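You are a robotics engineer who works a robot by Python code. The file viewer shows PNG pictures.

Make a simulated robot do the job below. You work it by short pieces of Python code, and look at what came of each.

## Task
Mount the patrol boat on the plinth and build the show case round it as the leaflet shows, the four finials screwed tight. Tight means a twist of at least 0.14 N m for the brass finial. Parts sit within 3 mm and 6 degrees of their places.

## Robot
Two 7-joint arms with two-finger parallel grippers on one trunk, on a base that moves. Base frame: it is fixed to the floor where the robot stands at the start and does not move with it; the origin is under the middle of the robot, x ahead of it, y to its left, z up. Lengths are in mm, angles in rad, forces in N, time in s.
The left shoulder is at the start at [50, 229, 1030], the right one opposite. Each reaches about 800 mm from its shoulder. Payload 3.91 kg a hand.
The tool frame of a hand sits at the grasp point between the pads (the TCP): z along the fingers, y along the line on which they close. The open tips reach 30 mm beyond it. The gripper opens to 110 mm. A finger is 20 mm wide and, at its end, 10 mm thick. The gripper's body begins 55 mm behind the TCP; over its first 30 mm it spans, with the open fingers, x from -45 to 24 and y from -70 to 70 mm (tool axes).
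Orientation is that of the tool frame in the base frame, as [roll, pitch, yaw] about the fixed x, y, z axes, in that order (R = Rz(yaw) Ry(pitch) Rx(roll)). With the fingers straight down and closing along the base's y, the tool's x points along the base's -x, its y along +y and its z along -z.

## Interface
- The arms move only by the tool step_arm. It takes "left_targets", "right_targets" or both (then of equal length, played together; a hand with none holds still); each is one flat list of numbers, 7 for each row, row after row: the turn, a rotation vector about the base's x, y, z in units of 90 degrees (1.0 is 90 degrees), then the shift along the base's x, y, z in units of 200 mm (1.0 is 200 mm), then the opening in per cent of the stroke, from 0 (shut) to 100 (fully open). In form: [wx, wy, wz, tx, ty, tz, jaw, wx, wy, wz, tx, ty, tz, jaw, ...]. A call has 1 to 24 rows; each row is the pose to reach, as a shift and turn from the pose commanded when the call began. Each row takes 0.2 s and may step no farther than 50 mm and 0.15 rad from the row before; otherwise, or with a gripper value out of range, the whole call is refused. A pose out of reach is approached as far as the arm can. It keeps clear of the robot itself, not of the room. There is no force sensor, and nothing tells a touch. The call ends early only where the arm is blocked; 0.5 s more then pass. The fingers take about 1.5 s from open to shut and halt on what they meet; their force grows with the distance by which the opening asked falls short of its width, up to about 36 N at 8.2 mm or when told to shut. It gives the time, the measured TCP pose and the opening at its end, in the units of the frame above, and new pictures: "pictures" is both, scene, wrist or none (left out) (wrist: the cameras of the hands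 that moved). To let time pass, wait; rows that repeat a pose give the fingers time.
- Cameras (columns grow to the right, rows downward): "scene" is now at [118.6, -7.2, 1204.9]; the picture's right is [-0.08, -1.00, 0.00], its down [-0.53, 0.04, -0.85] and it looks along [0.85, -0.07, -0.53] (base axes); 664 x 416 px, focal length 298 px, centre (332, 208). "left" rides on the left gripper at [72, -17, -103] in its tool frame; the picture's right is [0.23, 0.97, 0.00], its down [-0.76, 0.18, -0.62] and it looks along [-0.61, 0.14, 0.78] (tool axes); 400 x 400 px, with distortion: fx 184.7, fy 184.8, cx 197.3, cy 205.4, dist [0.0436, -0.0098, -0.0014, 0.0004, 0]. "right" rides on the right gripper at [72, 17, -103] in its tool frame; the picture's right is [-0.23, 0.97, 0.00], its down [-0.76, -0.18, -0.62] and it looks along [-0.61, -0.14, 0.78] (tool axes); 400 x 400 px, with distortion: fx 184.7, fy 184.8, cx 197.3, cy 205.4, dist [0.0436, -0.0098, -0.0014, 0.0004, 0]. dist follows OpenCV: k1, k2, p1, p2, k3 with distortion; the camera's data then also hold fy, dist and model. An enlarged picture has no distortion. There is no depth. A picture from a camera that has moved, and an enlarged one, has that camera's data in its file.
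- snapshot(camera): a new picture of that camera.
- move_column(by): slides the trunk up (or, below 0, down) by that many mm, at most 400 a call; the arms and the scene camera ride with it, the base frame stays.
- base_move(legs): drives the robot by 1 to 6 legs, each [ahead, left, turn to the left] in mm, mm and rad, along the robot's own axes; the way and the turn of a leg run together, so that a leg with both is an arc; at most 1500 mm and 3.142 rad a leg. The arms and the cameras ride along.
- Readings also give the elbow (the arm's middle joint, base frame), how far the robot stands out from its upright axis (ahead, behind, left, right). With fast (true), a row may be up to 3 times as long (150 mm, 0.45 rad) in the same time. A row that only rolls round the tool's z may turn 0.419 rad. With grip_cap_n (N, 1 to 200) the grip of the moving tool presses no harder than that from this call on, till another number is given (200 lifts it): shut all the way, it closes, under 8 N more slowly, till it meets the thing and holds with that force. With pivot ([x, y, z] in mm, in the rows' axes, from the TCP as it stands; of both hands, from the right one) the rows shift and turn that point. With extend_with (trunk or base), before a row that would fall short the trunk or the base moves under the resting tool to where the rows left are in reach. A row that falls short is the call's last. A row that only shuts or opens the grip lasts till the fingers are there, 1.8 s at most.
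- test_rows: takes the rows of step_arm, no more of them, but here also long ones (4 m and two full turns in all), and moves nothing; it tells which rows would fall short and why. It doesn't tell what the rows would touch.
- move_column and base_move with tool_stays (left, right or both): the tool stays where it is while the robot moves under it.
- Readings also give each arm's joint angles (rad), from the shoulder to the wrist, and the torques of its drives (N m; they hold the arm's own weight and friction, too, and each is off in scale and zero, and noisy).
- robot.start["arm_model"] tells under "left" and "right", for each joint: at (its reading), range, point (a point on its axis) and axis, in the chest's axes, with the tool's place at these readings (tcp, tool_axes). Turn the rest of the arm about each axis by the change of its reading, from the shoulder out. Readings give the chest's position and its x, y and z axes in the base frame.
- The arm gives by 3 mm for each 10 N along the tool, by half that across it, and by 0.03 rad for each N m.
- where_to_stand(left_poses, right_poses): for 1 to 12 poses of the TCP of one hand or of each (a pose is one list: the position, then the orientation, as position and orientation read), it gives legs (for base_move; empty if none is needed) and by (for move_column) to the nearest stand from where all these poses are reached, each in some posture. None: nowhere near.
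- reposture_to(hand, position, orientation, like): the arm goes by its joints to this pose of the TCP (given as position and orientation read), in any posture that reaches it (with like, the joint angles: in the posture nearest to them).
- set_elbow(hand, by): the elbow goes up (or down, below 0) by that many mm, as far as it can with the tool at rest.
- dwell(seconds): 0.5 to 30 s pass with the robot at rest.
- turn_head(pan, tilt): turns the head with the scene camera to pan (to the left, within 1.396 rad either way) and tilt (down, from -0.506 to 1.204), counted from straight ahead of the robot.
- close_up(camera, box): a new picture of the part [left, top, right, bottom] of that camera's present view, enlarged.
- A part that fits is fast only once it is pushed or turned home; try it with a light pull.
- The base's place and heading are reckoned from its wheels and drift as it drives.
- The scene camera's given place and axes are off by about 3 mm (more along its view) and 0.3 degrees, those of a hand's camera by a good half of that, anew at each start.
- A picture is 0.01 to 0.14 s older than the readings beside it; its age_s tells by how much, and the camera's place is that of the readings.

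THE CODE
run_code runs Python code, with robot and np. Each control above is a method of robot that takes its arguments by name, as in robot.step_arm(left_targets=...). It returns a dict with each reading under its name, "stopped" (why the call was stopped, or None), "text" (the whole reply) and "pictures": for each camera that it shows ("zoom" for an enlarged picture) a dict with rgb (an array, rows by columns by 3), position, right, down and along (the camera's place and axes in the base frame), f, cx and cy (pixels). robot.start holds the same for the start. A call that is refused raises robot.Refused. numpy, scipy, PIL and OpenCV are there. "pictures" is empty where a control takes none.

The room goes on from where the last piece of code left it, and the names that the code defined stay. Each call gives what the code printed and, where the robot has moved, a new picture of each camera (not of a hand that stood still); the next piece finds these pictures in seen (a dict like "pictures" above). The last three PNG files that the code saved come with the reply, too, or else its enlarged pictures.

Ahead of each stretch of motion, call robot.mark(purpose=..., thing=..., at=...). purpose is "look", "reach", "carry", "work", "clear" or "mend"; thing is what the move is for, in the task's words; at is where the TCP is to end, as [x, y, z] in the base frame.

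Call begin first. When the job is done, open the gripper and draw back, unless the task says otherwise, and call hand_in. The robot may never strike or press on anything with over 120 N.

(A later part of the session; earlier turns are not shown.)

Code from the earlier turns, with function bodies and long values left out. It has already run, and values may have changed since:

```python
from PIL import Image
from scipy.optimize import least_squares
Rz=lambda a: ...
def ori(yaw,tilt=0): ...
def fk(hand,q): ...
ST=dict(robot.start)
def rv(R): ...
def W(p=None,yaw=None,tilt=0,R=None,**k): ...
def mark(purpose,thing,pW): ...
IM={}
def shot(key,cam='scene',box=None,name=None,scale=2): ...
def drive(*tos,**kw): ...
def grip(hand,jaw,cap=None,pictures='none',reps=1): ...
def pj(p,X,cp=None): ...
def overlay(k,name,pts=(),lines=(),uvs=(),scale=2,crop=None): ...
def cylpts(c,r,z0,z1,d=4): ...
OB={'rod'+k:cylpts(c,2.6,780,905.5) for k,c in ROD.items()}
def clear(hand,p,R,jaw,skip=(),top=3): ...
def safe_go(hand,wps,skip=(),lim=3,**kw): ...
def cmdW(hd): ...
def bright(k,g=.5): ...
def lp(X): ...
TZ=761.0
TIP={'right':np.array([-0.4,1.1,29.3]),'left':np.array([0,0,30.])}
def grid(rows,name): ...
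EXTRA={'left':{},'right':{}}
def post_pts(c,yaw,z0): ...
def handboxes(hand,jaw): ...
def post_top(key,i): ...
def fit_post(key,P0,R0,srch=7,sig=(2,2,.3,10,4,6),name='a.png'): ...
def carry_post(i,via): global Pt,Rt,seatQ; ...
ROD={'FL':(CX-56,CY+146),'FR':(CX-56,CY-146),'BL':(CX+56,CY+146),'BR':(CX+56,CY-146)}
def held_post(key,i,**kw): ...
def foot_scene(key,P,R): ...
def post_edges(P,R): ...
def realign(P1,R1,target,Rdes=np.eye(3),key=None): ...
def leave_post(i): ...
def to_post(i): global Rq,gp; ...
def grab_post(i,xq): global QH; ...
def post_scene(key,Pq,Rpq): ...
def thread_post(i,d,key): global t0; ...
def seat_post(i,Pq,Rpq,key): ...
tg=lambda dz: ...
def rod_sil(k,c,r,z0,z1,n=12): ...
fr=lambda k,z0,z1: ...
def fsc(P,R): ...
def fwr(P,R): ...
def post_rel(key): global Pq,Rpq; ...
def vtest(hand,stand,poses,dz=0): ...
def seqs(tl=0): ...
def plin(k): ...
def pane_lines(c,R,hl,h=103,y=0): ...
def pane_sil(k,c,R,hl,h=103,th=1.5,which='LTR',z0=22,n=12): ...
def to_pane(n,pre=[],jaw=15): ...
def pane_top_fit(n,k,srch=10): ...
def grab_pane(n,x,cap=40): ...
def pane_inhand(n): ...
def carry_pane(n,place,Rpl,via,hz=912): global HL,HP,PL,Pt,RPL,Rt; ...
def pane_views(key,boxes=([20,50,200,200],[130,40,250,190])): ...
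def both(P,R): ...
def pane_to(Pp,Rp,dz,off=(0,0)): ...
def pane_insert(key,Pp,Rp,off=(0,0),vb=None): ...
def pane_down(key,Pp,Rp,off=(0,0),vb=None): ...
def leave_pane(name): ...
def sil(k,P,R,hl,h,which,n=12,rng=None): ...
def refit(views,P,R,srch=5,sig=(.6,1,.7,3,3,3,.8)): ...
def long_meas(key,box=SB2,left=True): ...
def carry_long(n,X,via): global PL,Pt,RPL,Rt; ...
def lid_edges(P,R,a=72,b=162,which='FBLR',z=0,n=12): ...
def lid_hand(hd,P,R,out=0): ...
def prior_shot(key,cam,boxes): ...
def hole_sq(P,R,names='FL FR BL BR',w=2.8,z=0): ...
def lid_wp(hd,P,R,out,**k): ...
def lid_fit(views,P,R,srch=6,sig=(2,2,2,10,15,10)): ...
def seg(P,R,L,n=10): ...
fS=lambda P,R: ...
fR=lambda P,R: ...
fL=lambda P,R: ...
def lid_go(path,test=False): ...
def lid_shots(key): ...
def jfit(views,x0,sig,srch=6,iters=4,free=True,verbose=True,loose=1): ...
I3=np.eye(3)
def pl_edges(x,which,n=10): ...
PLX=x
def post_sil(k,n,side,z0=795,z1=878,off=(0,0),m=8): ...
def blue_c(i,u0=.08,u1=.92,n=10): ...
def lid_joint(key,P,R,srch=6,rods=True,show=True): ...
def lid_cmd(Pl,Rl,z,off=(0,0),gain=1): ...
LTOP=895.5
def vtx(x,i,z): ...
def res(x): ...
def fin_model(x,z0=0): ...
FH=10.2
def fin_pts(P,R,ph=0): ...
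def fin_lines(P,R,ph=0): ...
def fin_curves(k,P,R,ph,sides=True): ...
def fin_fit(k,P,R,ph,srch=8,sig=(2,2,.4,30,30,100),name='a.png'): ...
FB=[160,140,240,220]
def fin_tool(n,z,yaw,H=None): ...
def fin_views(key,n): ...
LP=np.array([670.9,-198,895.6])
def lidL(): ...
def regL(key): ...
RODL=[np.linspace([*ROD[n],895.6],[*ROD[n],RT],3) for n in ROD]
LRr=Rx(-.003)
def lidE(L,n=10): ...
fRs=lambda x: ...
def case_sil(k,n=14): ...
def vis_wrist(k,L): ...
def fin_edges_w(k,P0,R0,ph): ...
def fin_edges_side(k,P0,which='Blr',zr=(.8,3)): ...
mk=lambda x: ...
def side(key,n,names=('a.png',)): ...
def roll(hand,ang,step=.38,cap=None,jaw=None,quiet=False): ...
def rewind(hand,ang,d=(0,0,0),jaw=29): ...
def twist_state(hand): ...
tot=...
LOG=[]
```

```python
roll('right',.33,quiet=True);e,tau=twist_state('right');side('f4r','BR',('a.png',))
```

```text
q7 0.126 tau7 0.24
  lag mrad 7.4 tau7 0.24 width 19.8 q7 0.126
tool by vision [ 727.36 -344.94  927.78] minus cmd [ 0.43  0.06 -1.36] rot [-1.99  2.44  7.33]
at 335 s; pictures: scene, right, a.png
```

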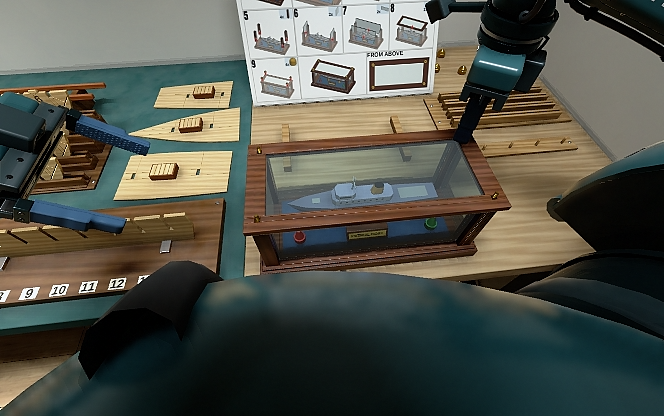

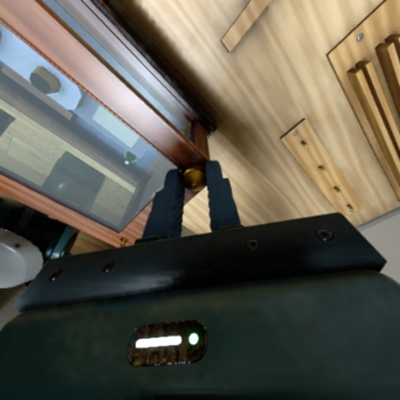

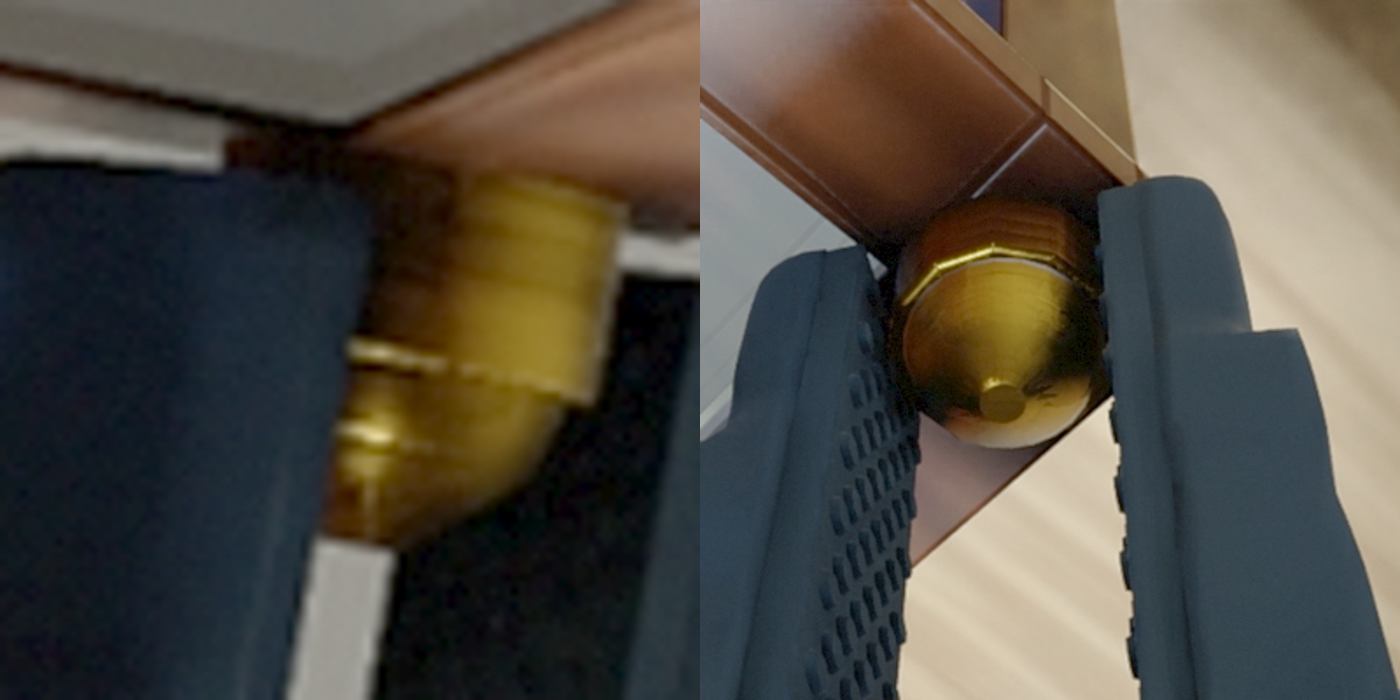

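```python
roll('right',.4,cap=24,quiet=True);e,tau=twist_state('right');side('f4s','BR',('a.png',))
```

```text
q7 0.529 tau7 0.22
  lag mrad 3.4 tau7 0.22 width 19.8 q7 0.529
tool by vision [ 727.58 -343.92  927.63] minus cmd [ 0.65  1.08 -1.51] rot [-1.09  3.45  3.64]
at 336 s; pictures: scene, right, a.png
```

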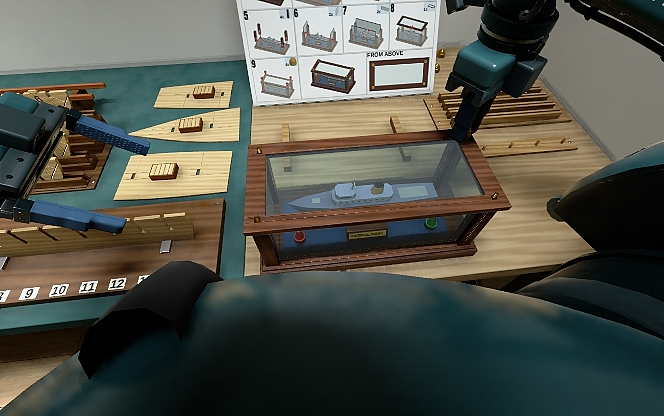

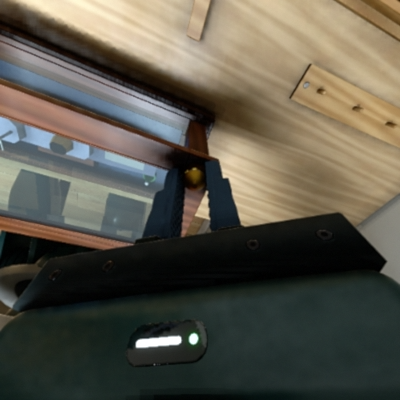

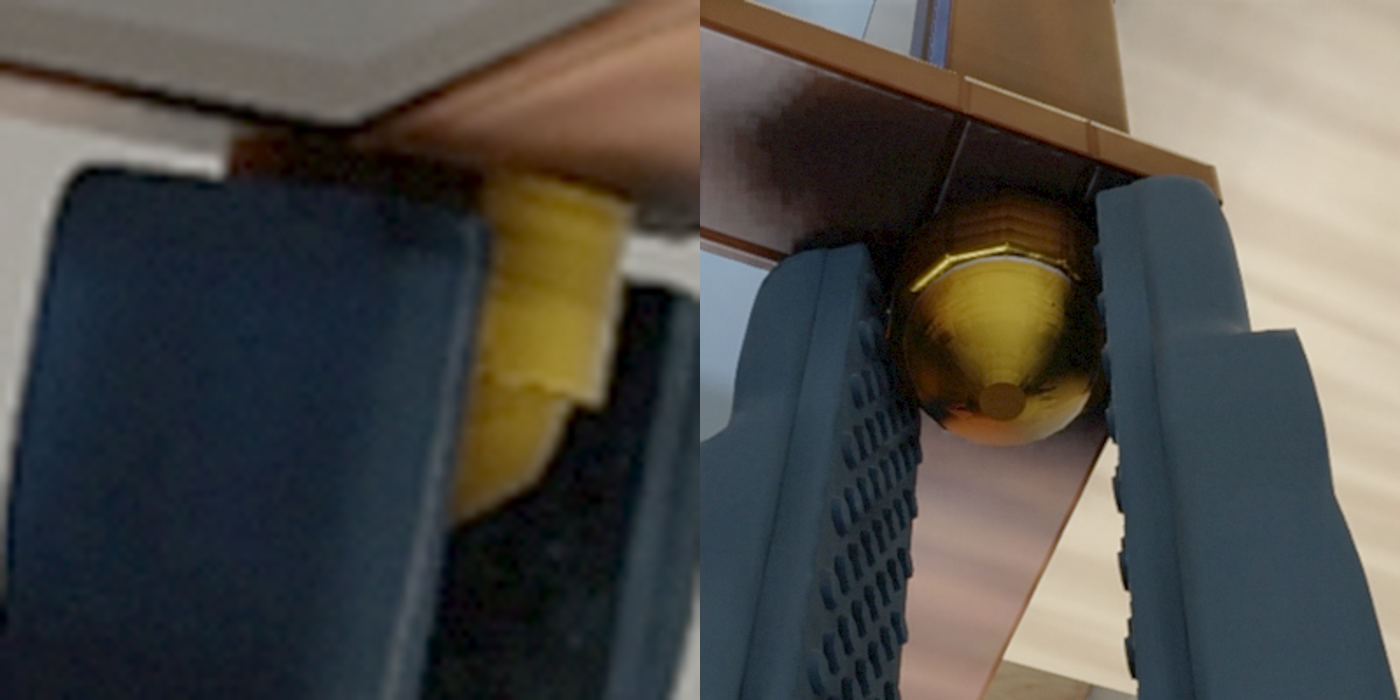

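```python
ims=[];R_=[]
for i in range(4):
    roll('right',.13,cap=200,quiet=True);R_.append(twist_state('right'));k='f4t%d'%i;shot(k,cam='right',box=FB)
    b=IM[k]['rgb'].astype(float);ims.append(Image.fromarray((255*(b/255)**.5).astype(np.uint8)).crop((100,90,260,200)).resize((800,550),Image.BICUBIC))
grid([ims[:2],ims[2:]],'a.png');print(np.mean(R_,0))
```

```text
q7 0.656 tau7 0.29
  lag mrad 7.4 tau7 0.29 width 19.5 q7 0.656
  q7 0.787 tau7 0.32
  lag mrad 8.4 tau7 0.32 width 19.3 q7 0.787
  q7 0.916 tau7 0.31
  lag mrad 5.4 tau7 0.31 width 19.7 q7 0.916
  q7 1.044 tau7 0.38
  lag mrad 8.4 tau7 0.38 width 19.7 q7 1.044
[7.45 0.32]
at 338 s; pictures: scene, right, a.png
```

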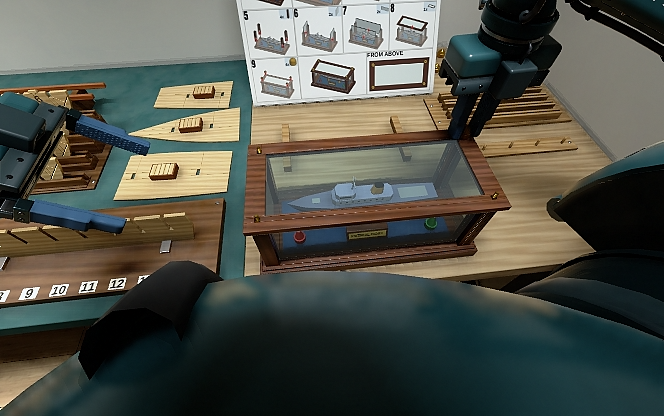

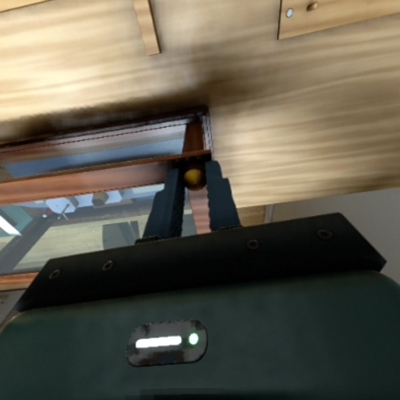

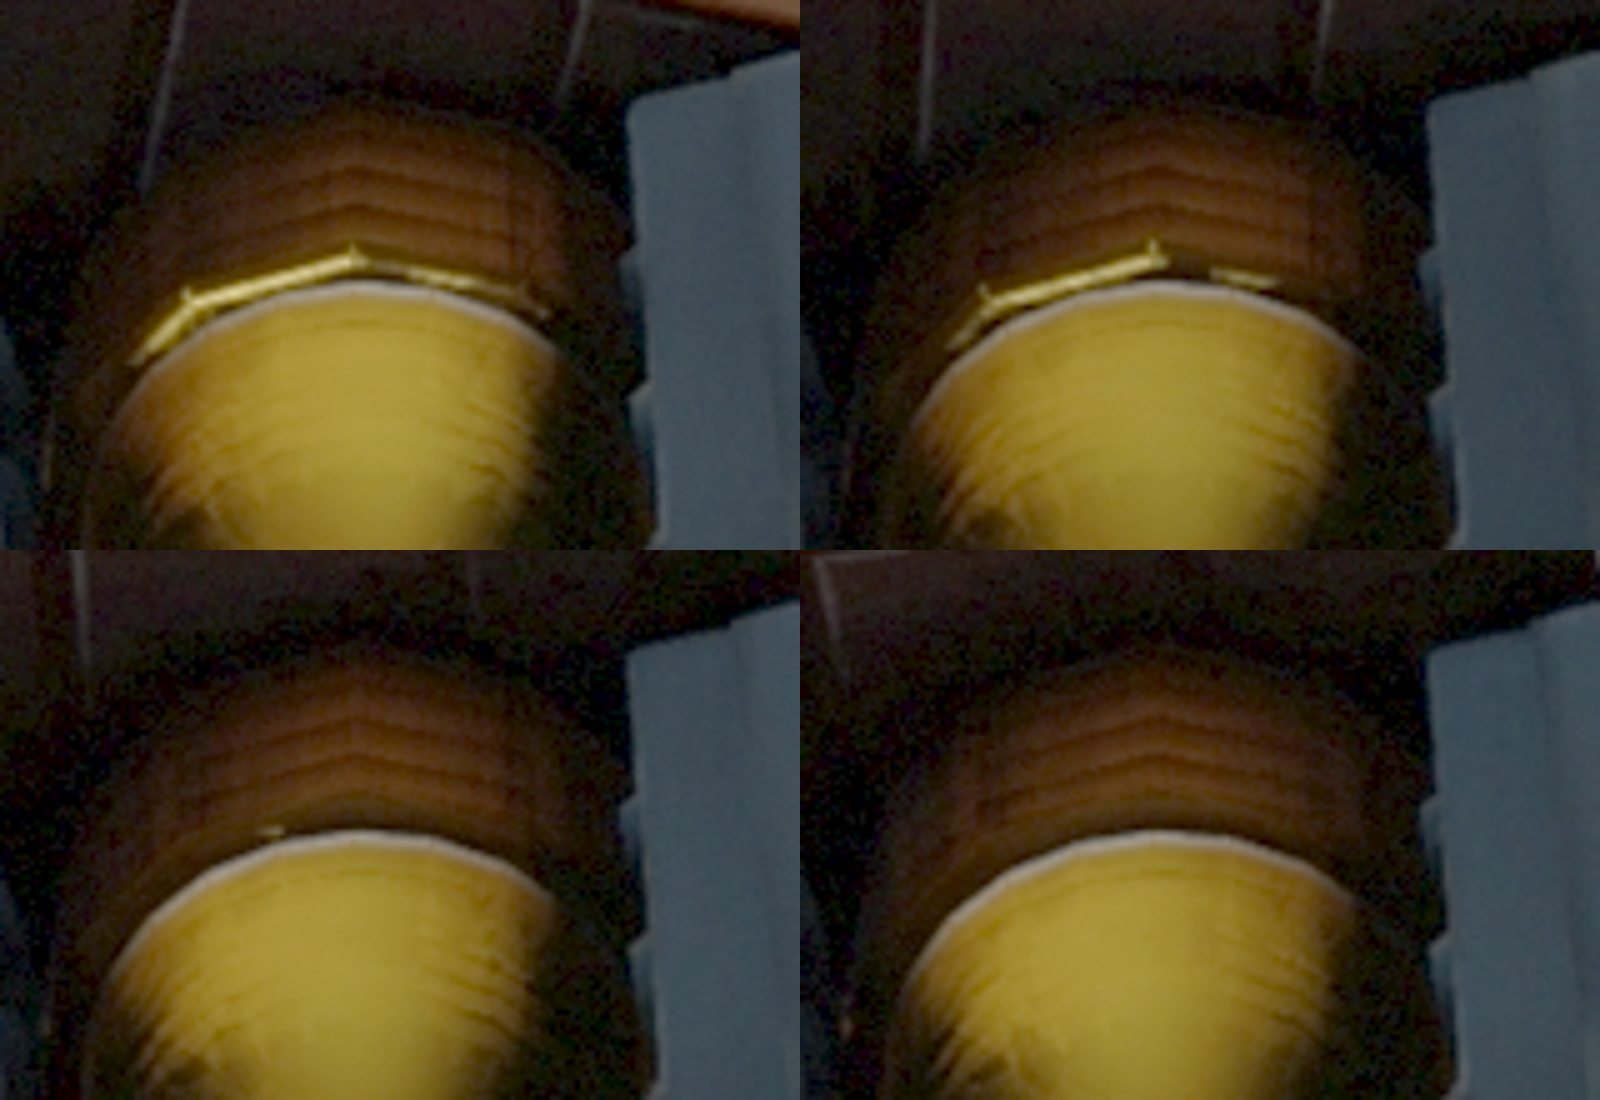

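```python
for k in('fw1','fw2','fs1'): print(k,IM[k]['rgb'].shape,IM[k]['ep'])
print({n:(OB[n].min(0),OB[n].max(0)) for n in('fin1','fin2','fin3','leaflet')})
FP={'fin3':np.array([1091,-528.5]),'fin2':np.array([1106,-466.]),'fin1':np.array([1173,-501.])}
L=sum([fin_lines(np.r_[p,TZ],I3) for p in FP.values()],[])+[np.linspace([1013,-429,761],[1157,-429,1027],5)]
overlay(bright('fw1',.7),'a.png',lines=L);overlay(bright('fw2',.7),'b.png',lines=L,scale=3);overlay(bright('fs1',.7),'c.png',lines=L);IM.pop('_b');
```

```text
fw1 (400, 400, 3) 5
fw2 (400, 400, 3) 5
fs1 (416, 664, 3) 5
{'fin1': (array([1163., -511.,  761.]), array([1183., -491.,  781.])), 'fin2': (array([1096., -476.,  761.]), array([1116., -456.,  781.])), 'fin3': (array([1081. , -538.5,  761. ]), array([1101. , -518.5,  781. ])), 'leaflet': (array([1013., -429.,  761.]), array([1157.,   -4., 1028.]))}
at 338 s; pictures: a.png, b.png, c.png
```

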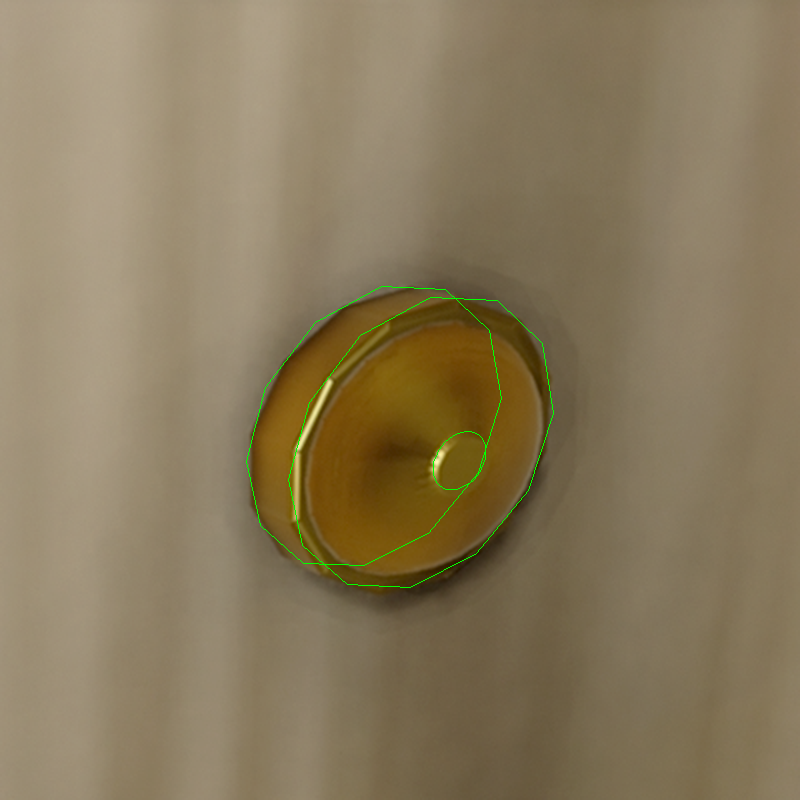

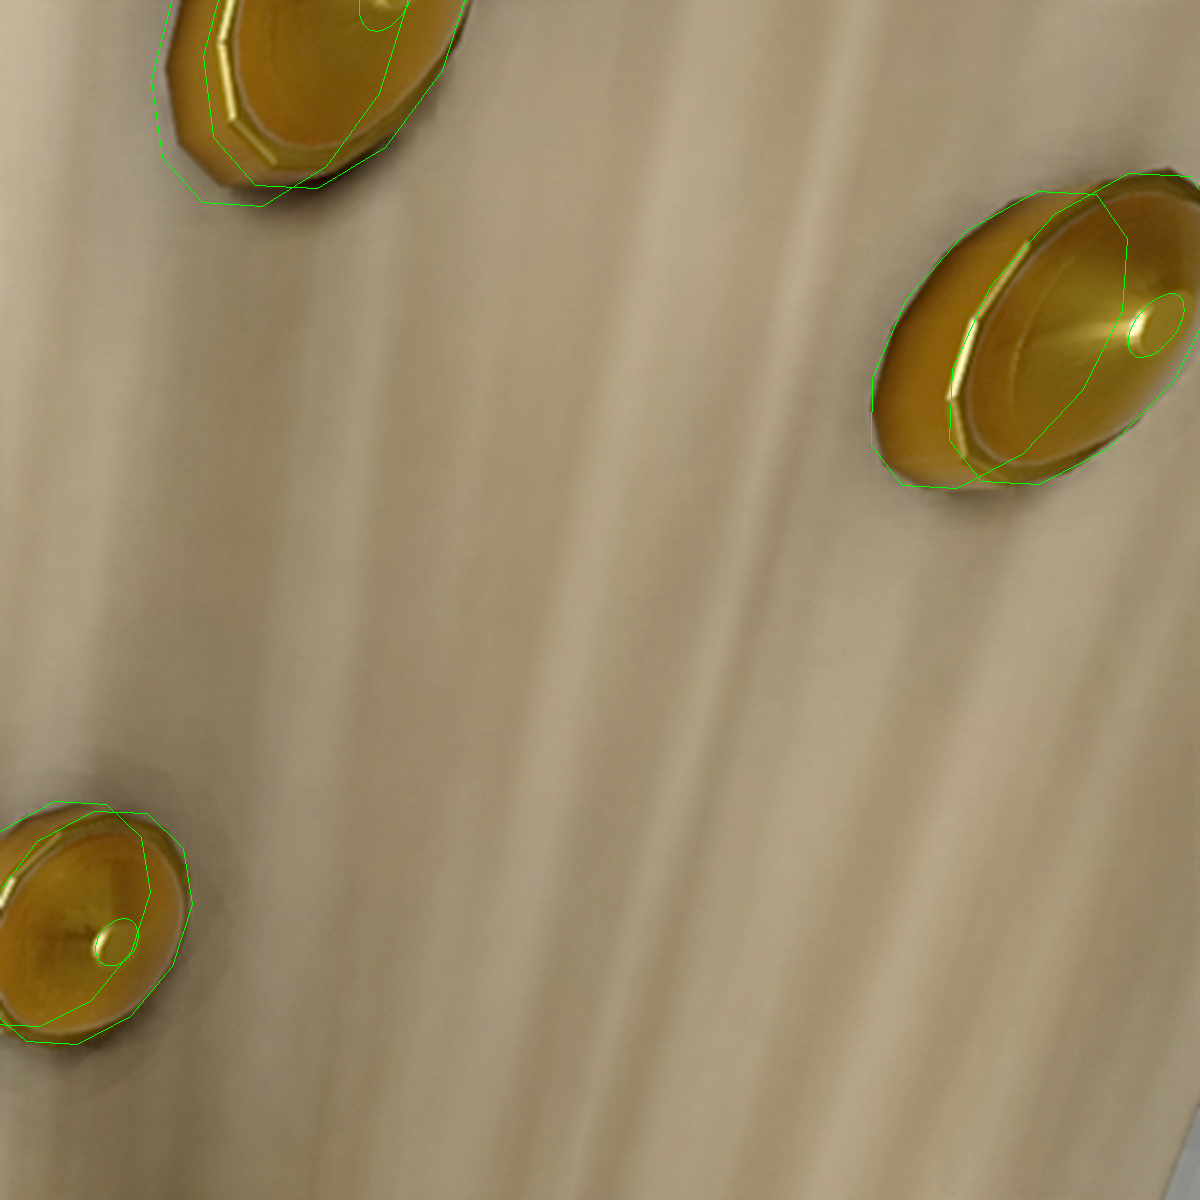

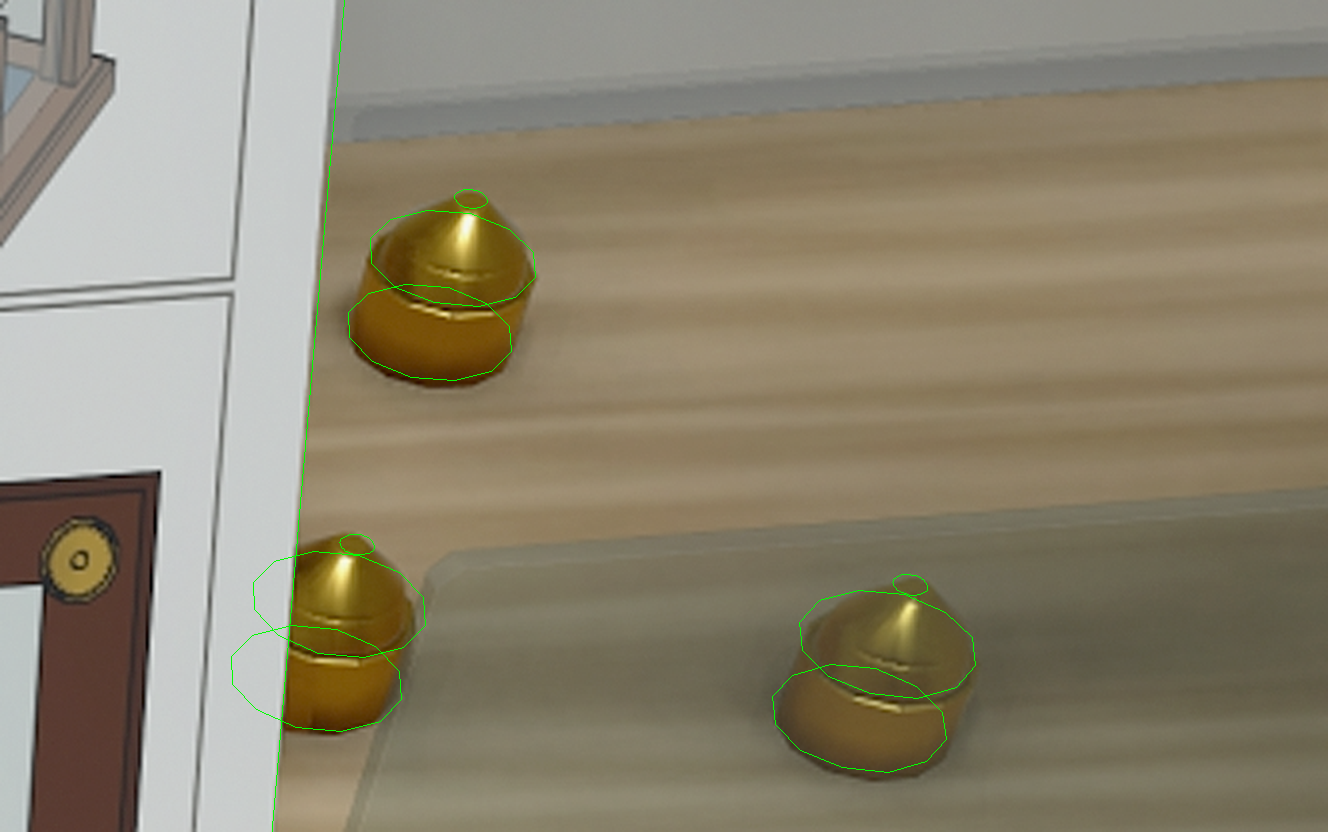

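```python
FP={'fin3':np.array([1091,-528.7]),'fin2':np.array([1106.7,-465.]),'fin1':np.array([1173,-501.])}
# flats of the far finials
PHS={}
for n,k in(('fin3','fw1'),('fin1','fw2'),('fin2','fw2')):
    best=None
    for ph in np.arange(0,np.pi/6,.065):
        v=fin_pts(np.r_[FP[n],TZ],I3,ph);U=pj(IM[k],[v(i,FH-.3) for i in range(12)])
        obs={'fin3':np.array([(390,324),(330,379),(299,448),(296,520)])/2,'fin1':np.array([(1027,243),(974,320),(952,398),(966,455)])/3,'fin2':np.array([(222,42),(232,120),(276,163)])/3}[n]
        e=np.sum([np.min(np.linalg.norm(U-o,axis=1))**2 for o in obs])
        if best is None or e<best[0]: best=(e,ph)
    PHS[n]=best[1];print(n,best)
def fin_grasp(c,yaw,th,z=TZ,clr=1.0,xo=None):
    """tool pose with the lowest tip corner clr above the finial's base and the axis through the tip edge at xo"""
    R=ori(yaw,th);xo=(0 if abs(th)<.05 else 3*np.sign(th)) if xo is None else xo
    zt=z+clr+(9.3-abs(xo))*abs(np.sin(th));return np.r_[c[:2],zt]-R@(TIP['right']+[xo,0,0]),R
print((ori(0,.4)@[1,0,0]))
EXTRA['right']={}
for n in('fin1','fin2'):
    for yaw in PHS[n]+np.pi/12+np.pi/6*np.arange(-1,4):
        for th in(.3,.4,.5):
            p,R=fin_grasp(FP[n],yaw,th);w=p-190*R[:,2];c=clear('right',p,R,32,skip=(n,),top=0);c=sorted([q for q in c if q[1]!='table'])[:2]
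            print(n,round(yaw,2),th,'reach',round(np.linalg.norm(w-[557,-324,1062])),'wrist-leaf',round(np.linalg.norm(OB['leaflet']-w,axis=1).min()),[(round(a),b,c_) for a,b,c_ in c])
```

```text
fin3 (np.float64(56.591041857218265), np.float64(0.325))
fin1 (np.float64(24.48253608134782), np.float64(0.195))
fin2 (np.float64(38.35337356133939), np.float64(0.065))
[-0.92  0.   -0.39]
fin1 -0.07 0.3 reach 587 wrist-leaf 71 [(19, 'wallB', 'block'), (20, 'leaflet', 'wrist')]
fin1 -0.07 0.4 reach 568 wrist-leaf 74 [(20, 'leaflet', 'wrist'), (23, 'wallB', 'tip+')]
fin1 -0.07 0.5 reach 551 wrist-leaf 79 [(17, 'leaflet', 'body'), (24, 'wallB', 'tip+')]
fin1 0.46 0.3 reach 603 wrist-leaf 101 [(9, 'wallB', 'block'), (12, 'wallB', 'rail')]
fin1 0.46 0.4 reach 591 wrist-leaf 112 [(15, 'wallB', 'tip-'), (17, 'wallB', 'fing-')]
fin1 0.46 0.5 reach 579 wrist-leaf 123 [(15, 'wallB', 'tip-'), (19, 'wallB', 'fing-')]
fin1 0.98 0.3 reach 632 wrist-leaf 125 [(-12, 'wallB', 'body'), (-10, 'wallB', 'rail')]
fin1 0.98 0.4 reach 629 wrist-leaf 142 [(-6, 'wallB', 'body'), (-5, 'wallB', 'rail')]
fin1 0.98 0.5 reach 627 wrist-leaf 158 [(-1, 'wallB', 'body'), (0, 'wallB', 'rail')]
fin1 1.5 0.3 reach 664 wrist-leaf 139 [(-24, 'wallB', 'body'), (-19, 'wallB', 'rail')]
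fin1 1.5 0.4 reach 671 wrist-leaf 160 [(-23, 'wallB', 'body'), (-18, 'wallB', 'rail')]
fin1 1.5 0.5 reach 679 wrist-leaf 180 [(-22, 'wallB', 'body'), (-18, 'wallB', 'rail')]
fin1 2.03 0.3 reach 691 wrist-leaf 143 [(-60, 'wallB', 'wrist'), (-45, 'wallB', 'body')]
fin1 2.03 0.4 reach 706 wrist-leaf 165 [(-71, 'wallB', 'wrist'), (-50, 'wallB', 'body')]
fin1 2.03 0.5 reach 722 wrist-leaf 186 [(-81, 'wallB', 'wrist'), (-55, 'wallB', 'body')]
fin2 -0.2 0.3 reach 513 wrist-leaf 77 [(0, 'leaflet', 'body'), (21, 'fin3', 'fing-')]
fin2 -0.2 0.4 reach 494 wrist-leaf 90 [(0, 'leaflet', 'body'), (21, 'fin3', 'fing-')]
fin2 -0.2 0.5 reach 476 wrist-leaf 102 [(0, 'leaflet', 'body'), (21, 'fin3', 'fing-')]
fin2 0.33 0.3 reach 524 wrist-leaf 91 [(0, 'leaflet', 'body'), (19, 'fin3', 'fing-')]
fin2 0.33 0.4 reach 510 wrist-leaf 106 [(0, 'leaflet', 'body'), (17, 'fin3', 'fing-')]
fin2 0.33 0.5 reach 496 wrist-leaf 120 [(0, 'leaflet', 'rail'), (16, 'fin3', 'fing-')]
fin2 0.85 0.3 reach 550 wrist-leaf 100 [(0, 'leaflet', 'rail'), (30, 'fin1', 'fing-')]
fin2 0.85 0.4 reach 544 wrist-leaf 117 [(6, 'leaflet', 'rail'), (30, 'fin3', 'fing-')]
fin2 0.85 0.5 reach 540 wrist-leaf 134 [(14, 'leaflet', 'rail'), (27, 'fin3', 'fing-')]
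fin2 1.37 0.3 reach 582 wrist-leaf 101 [(15, 'leaflet', 'block'), (28, 'fin1', 'fing-')]
fin2 1.37 0.4 reach 587 wrist-leaf 121 [(26, 'leaflet', 'block'), (28, 'fin1', 'fing-')]
fin2 1.37 0.5 reach 592 wrist-leaf 140 [(27, 'fin1', 'fing-'), (35, 'fin3', 'fing+')]
fin2 1.9 0.3 reach 611 wrist-leaf 95 [(18, 'wallB', 'wrist'), (26, 'wallB', 'body')]
fin2 1.9 0.4 reach 625 wrist-leaf 115 [(11, 'wallB', 'wrist'), (22, 'wallB', 'body')]
fin2 1.9 0.5 reach 639 wrist-leaf 134 [(4, 'wallB', 'wrist'), (18, 'wallB', 'body')]
at 338 s; pictures: none, as the robot has not moved
```

```python
G1=fin_grasp(FP['fin1'],.46,.45);G2=fin_grasp(FP['fin2'],1.37,.33);G3=fin_grasp(FP['fin3'],.587-np.pi/2,0)
up=lambda G,h:(G[0]+[0,0,h],G[1])
for stand in[(352,-210,.85),(358,-215,.88)]:
    print(stand)
    seq=[((900,-500,965),ori(-4.1)),((1050,-520,900),ori(-5.2,.3)),up(G1,30),G1,up(G1,60),((950,-450,950),ori(.46,.45)),((800,-250,950),ori(.9,.45)),fin_grasp(ROD['BL'],1.5,.45,z=915),fin_grasp(ROD['BL'],1.5,.45,z=899)]
    print(vtest('right',stand,seq))
    seq=[((900,-500,965),ori(-4.1)),up(G2,60),G2,up(G2,60),((950,-500,950),ori(1.4,.33)),((750,-250,950),ori(2,.33)),fin_grasp(ROD['FL'],2.5,.33,z=915),fin_grasp(ROD['FL'],2.5,.33,z=899)]
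    print(vtest('right',stand,seq))
    print(vtest('right',stand,[((900,-500,965),ori(-2)),up(G3,40),G3]))
    print(vtest('left',stand,[cmdW('left')]))
```

```text
(352, -210, 0.85)
right hand would fall short: row 3, 4, 5, 6, 7, 8, 9 (row 3: joint 7 at its end (1 is at the shoulder); short by 12.0 mm and 0.506 rad; another posture of the arm reaches the last pose; with extend_with the robot looks for a place from which the rows are in reach)
right hand would fall short: row 7 (row 7: joint 4 at its end (1 is at the shoulder); short by 211.0 mm and 0.454 rad; another posture of the arm reaches the last pose; with extend_with the robot looks for a place from which the rows are in reach)
every row is in reach
every row is in reach
(358, -215, 0.88)
right hand would fall short: row 3, 4, 5, 6, 7, 8, 9 (row 3: joint 7 at its end (1 is at the shoulder); short by 11.0 mm and 0.471 rad; another posture of the arm reaches the last pose; with extend_with the robot looks for a place from which the rows are in reach)
right hand would fall short: row 6, 7, 8 (row 6: joint 4 at its end (1 is at the shoulder); short by 8.0 mm and 0.017 rad; another posture of the arm reaches the last pose; with extend_with the robot looks for a place from which the rows are in reach)
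every row is in reach
every row is in reach
at 338 s; pictures: scene
```

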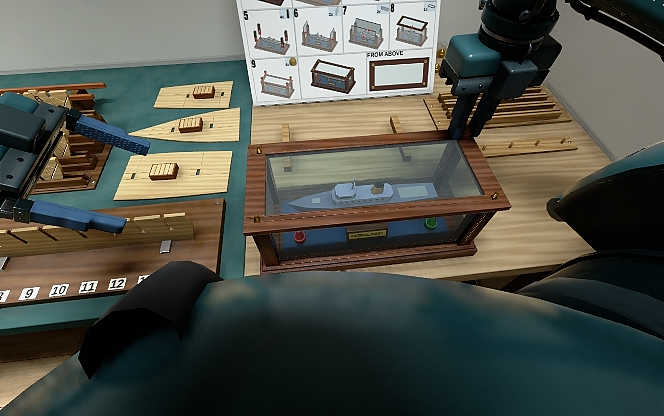

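```python
for stand in[(352,-210,.85)]:
    seq=[((900,-500,965),ori(-1.5)),((1000,-520,930),ori(-.4,.2)),up(G1,30),G1,up(G1,60),((980,-480,950),ori(.46,.45)),((850,-220,950),ori(.9,.45)),fin_grasp(ROD['BL'],1.4,.45,z=915),fin_grasp(ROD['BL'],1.4,.45,z=899),fin_grasp(ROD['BL'],1.9,0,z=899)]
    print(vtest('right',stand,seq))
    for yw in(2.6,3.0):
        seq=[((900,-500,965),ori(-4.1)),up(G2,60),G2,up(G2,60),((980,-500,950),ori(1.4,.33)),((830,-200,950),ori(2.2,.33)),fin_grasp(ROD['FL'],yw,.33,z=915),fin_grasp(ROD['FL'],yw,.33,z=899),fin_grasp(ROD['FL'],yw,0,z=897)]
        print(vtest('right',stand,seq))
```

```text
right hand would fall short: row 3, 4, 5, 6, 7, 8, 9, 10 (row 3: joint 7 at its end (1 is at the shoulder); short by 81.0 mm and 0.367 rad; another posture of the arm reaches the last pose; with extend_with the robot looks for a place from which the rows are in reach)
every row is in reach
every row is in reach
at 338 s; pictures: scene
```

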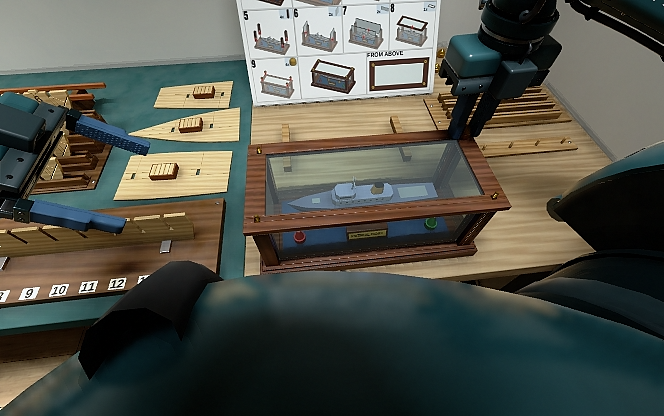

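```python
def ik(hand,stand,zc,p,R,ez,q0=None):
    Z=Rz(stand[2]);o=np.r_[stand[:2],zc];pc=Z.T@(p-o);Rc=Z.T@R
    q0=np.array([1.3,1.2,-1.3,.9,-1.6,1.4,-2.]) if q0 is None else q0
    def res(q):
        a,Ra,pts=fk(hand,q);return np.r_[a-pc,rv(Ra@Rc.T)*200,(pts[3][2]+zc-ez)*.3]
    s=least_squares(res,q0);a,Ra,pts=fk(hand,s.x);return s.x,np.linalg.norm(s.fun[:6]),pts@Z.T+o
stand=(352,-210,.85)
for yaw,th in[(-.59,.4),(-.33,.4),(-.07,.4),(-.07,.5),(.2,.4),(.46,.45),(.72,.5)]:
    G=fin_grasp(FP['fin1'],yaw,th);c=sorted([q for q in clear('right',*G,32,skip=('fin1',),top=0) if q[1]!='table'])[:2]
    print(yaw,th,[(round(a),b,c_) for a,b,c_ in c])
    for ez in(960,1010,1060):
        q,e,pts=ik('right',stand,1062,*G,ez);print('   ',ez,q.round(2),round(e,1),pts[3].round())
```

```text
-0.59 0.4 [(0, 'leaflet', 'brack'), (13, 'wallB', 'tip+')]
    960 [ 0.23  1.2   0.17  0.87 -2.38  1.33 -2.38] 0.0 [ 804. -482.  960.]
    1010 [ 0.29  1.4  -0.33  0.87 -1.98  1.17 -2.26] 0.0 [ 809. -498. 1010.]
    1060 [ 1.8   1.47 -2.26  0.87 -1.58  0.97 -2.21] 0.0 [ 819. -490. 1060.]
-0.33 0.4 [(0, 'leaflet', 'cam'), (17, 'wallB', 'tip+')]
    960 [ 0.07  1.21  0.3   0.91 -2.27  1.27 -2.66] 0.0 [ 794. -496.  960.]
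    1010 [-0.04  1.41 -0.01  0.91 -1.9   1.09 -2.55] 0.0 [ 799. -512. 1010.]
    1060 [ 2.06  1.52 -2.51  0.91 -1.51  0.9  -2.52] 0.0 [ 810. -505. 1060.]
-0.07 0.4 [(19, 'leaflet', 'wrist'), (23, 'wallB', 'tip+')]
    960 [ 0.01  1.21  0.39  0.89 -2.16  1.23 -2.98] 0.0 [ 790. -503.  960.]
    1010 [ 2.94  1.74 -2.98  0.89 -1.77  1.05 -2.9 ] 0.0 [ 793. -518. 1010.]
    1060 [ 2.6   1.54 -3.05  0.89 -1.35  0.84 -2.9 ] 0.0 [ 804. -511. 1060.]
-0.07 0.5 [(17, 'leaflet', 'body'), (24, 'wallB', 'tip+')]
    960 [-0.26  1.21  0.53  1.03 -2.12  1.11 -2.89] 0.0 [ 771. -524.  960.]
    1010 [ 2.53  1.77 -2.62  1.03 -1.83  0.93 -2.8 ] 0.0 [ 777. -537. 1010.]
    1060 [ 1.25  1.64 -1.69  1.03 -1.5   0.73 -2.77] 0.0 [ 789. -530. 1060.]
0.2 0.4 [(20, 'wallB', 'tip-'), (25, 'wallB', 'fing-')]
    960 [ 0.04  1.21  0.43  0.8  -2.07  1.24 -3.36] 0.0 [ 792. -500.  960.]
    1010 [ 2.97  1.74 -2.99  0.8  -1.61  1.04 -3.3 ] 0.0 [ 794. -517. 1010.]
    1060 [ 2.4   1.54 -2.91  0.8  -1.1   0.84 -3.35] 0.0 [ 806. -509. 1060.]
0.46 0.45 [(15, 'wallB', 'tip-'), (18, 'wallB', 'fing-')]
    960 [ 0.06  1.2   0.48  0.72 -1.98  1.24 -3.73] 0.0 [ 793. -498.  960.]
    1010 [ 2.97  1.74 -3.    0.72 -1.41  1.03 -3.7 ] 0.0 [ 794. -517. 1010.]
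    1060 [ 2.27  1.52 -2.88  0.72 -0.78  0.84 -3.83] 0.0 [ 808. -507. 1060.]
0.72 0.5 [(11, 'wallB', 'tip-'), (12, 'wallB', 'fing-')]
    960 [ 0.86  1.14 -2.1  -0.22  0.11  1.33 -4.4 ] 0.0 [ 832. -427.  960.]
    1010 [ 3.43  1.74 -3.49  0.49 -1.17  1.11 -4.18] 0.0 [ 809. -498. 1010.]
    1060 [ 1.82  1.35 -3.07  0.49  0.19  0.98 -4.47] 0.0 [ 832. -468. 1060.]
at 338 s; pictures: none, as the robot has not moved
```

```python
EXTRA['right']={};OB['finBR']=cylpts(ROD['BR'],10.4,LTOP,LTOP+19,3)
p_,R_=cmdW('right');mark('clear','brass finial',p_+[0,0,40]);grip('right',31)
mark('reach','brass finial',G1[0])
safe_go('right',[W(p_+[0,0,42],R=R_,v=22,rnd=14),W([930,-490,975],R=ori(-4.9),v=36)],skip=('rodBR',),lim=1.5)
r=drive((352,-210,.85),tool_stays='both')
```

```text
right W [ 727.84 -345.3   927.5 ] err [ 0.91 -0.29 -1.64] rot err [-0.77  2.96 -1.55] width 31.6 
  q [0.935, 1.384, -0.668, 2.238, -1.485, 1.857, 1.052] elbowW [ 585. -596. 1034.] chest z 1061.5 t 338.5
clear: [(3.0, 'finBR', 'tip-', 0), (8.3, 'lid', 'tip-', 0), (16.7, 'PBR', 'tip-', 0), (17.4, 'paneB', 'tip-', 0), (20.7, 'paneR', 'tip-', 0)] of 17
17 rows: every row is in reach
right W [ 931.55 -488.7   974.7 ] err [ 1.55  1.3  -0.3 ] rot err [ 5.16  5.73 -0.78] width 31.6 
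  q [1.36, 1.079, -0.829, 1.122, -1.922, 2.021, 1.984] elbowW [ 661. -534. 1042.] chest z 1061.5 t 342.3
stopped None baseW [ 350.93 -210.3     0.86] epoch 6
left W [665.73 115.81 931.1 ] err [0. 0. 0.] rot err [0. 0. 0.] width 107.7 
  q [1.442, 0.239, -1.377, 1.124, 2.292, -1.618, -1.492] elbowW [ 368.  246. 1023.] chest z 1061.4 t 347.5
right W [ 933.2  -481.57  973.7 ] err [0. 0. 0.] rot err [0. 0. 0.] width 31.6 
  q [1.189, 2.185, -1.115, 1.744, -1.33, 1.667, 2.225] elbowW [ 663. -601. 1129.] chest z 1061.4 t 347.5
at 347 s; pictures: scene, right, left
```

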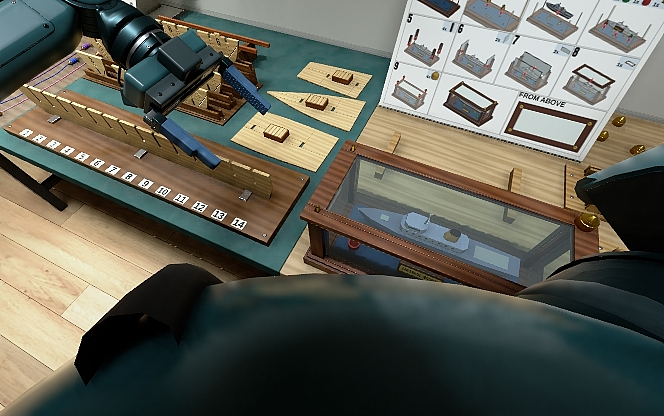

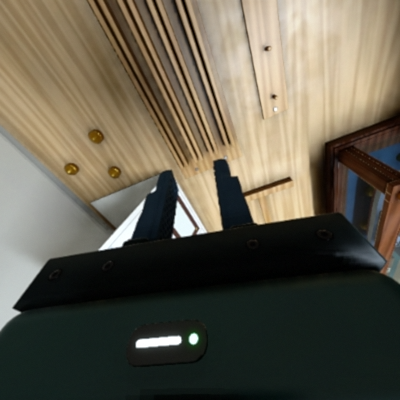

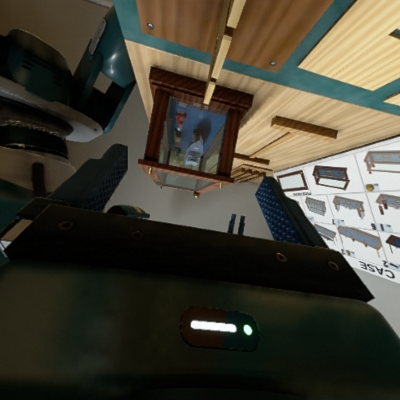

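```python
shot('r6s',box=[285,100,615,307]);shot('r6L0',cam='left',box=[135,60,265,200]);shot('r6r',cam='right',box=[40,100,160,220]);shot('r6r2',cam='right',box=[230,70,400,240])
LCO={n:LP+LRr@[-72 if n[0]=='F' else 72,162.3 if n[1]=='L' else -162.3,0] for n in ROD}
def case_lines(): return [np.array([LCO[n] for n in('FL','FR','BR','BL','FL')])]+RODL+pl_edges(PLX,'Lb Fb')+sum([fin_lines(np.r_[p,TZ],I3)[::2] for p in FP.values()],[])
for k,nm in(('r6s','a.png'),('r6L0','b.png'),('r6r','c.png')):
    overlay(bright(k,.65),nm,lines=case_lines() if k!='r6r' else case_lines()[7:]+[np.linspace([1013,-429,761],[1100,-429,922],5)]);IM.pop('_b')
```

```text
at 347 s; pictures: a.png, b.png, c.png
```

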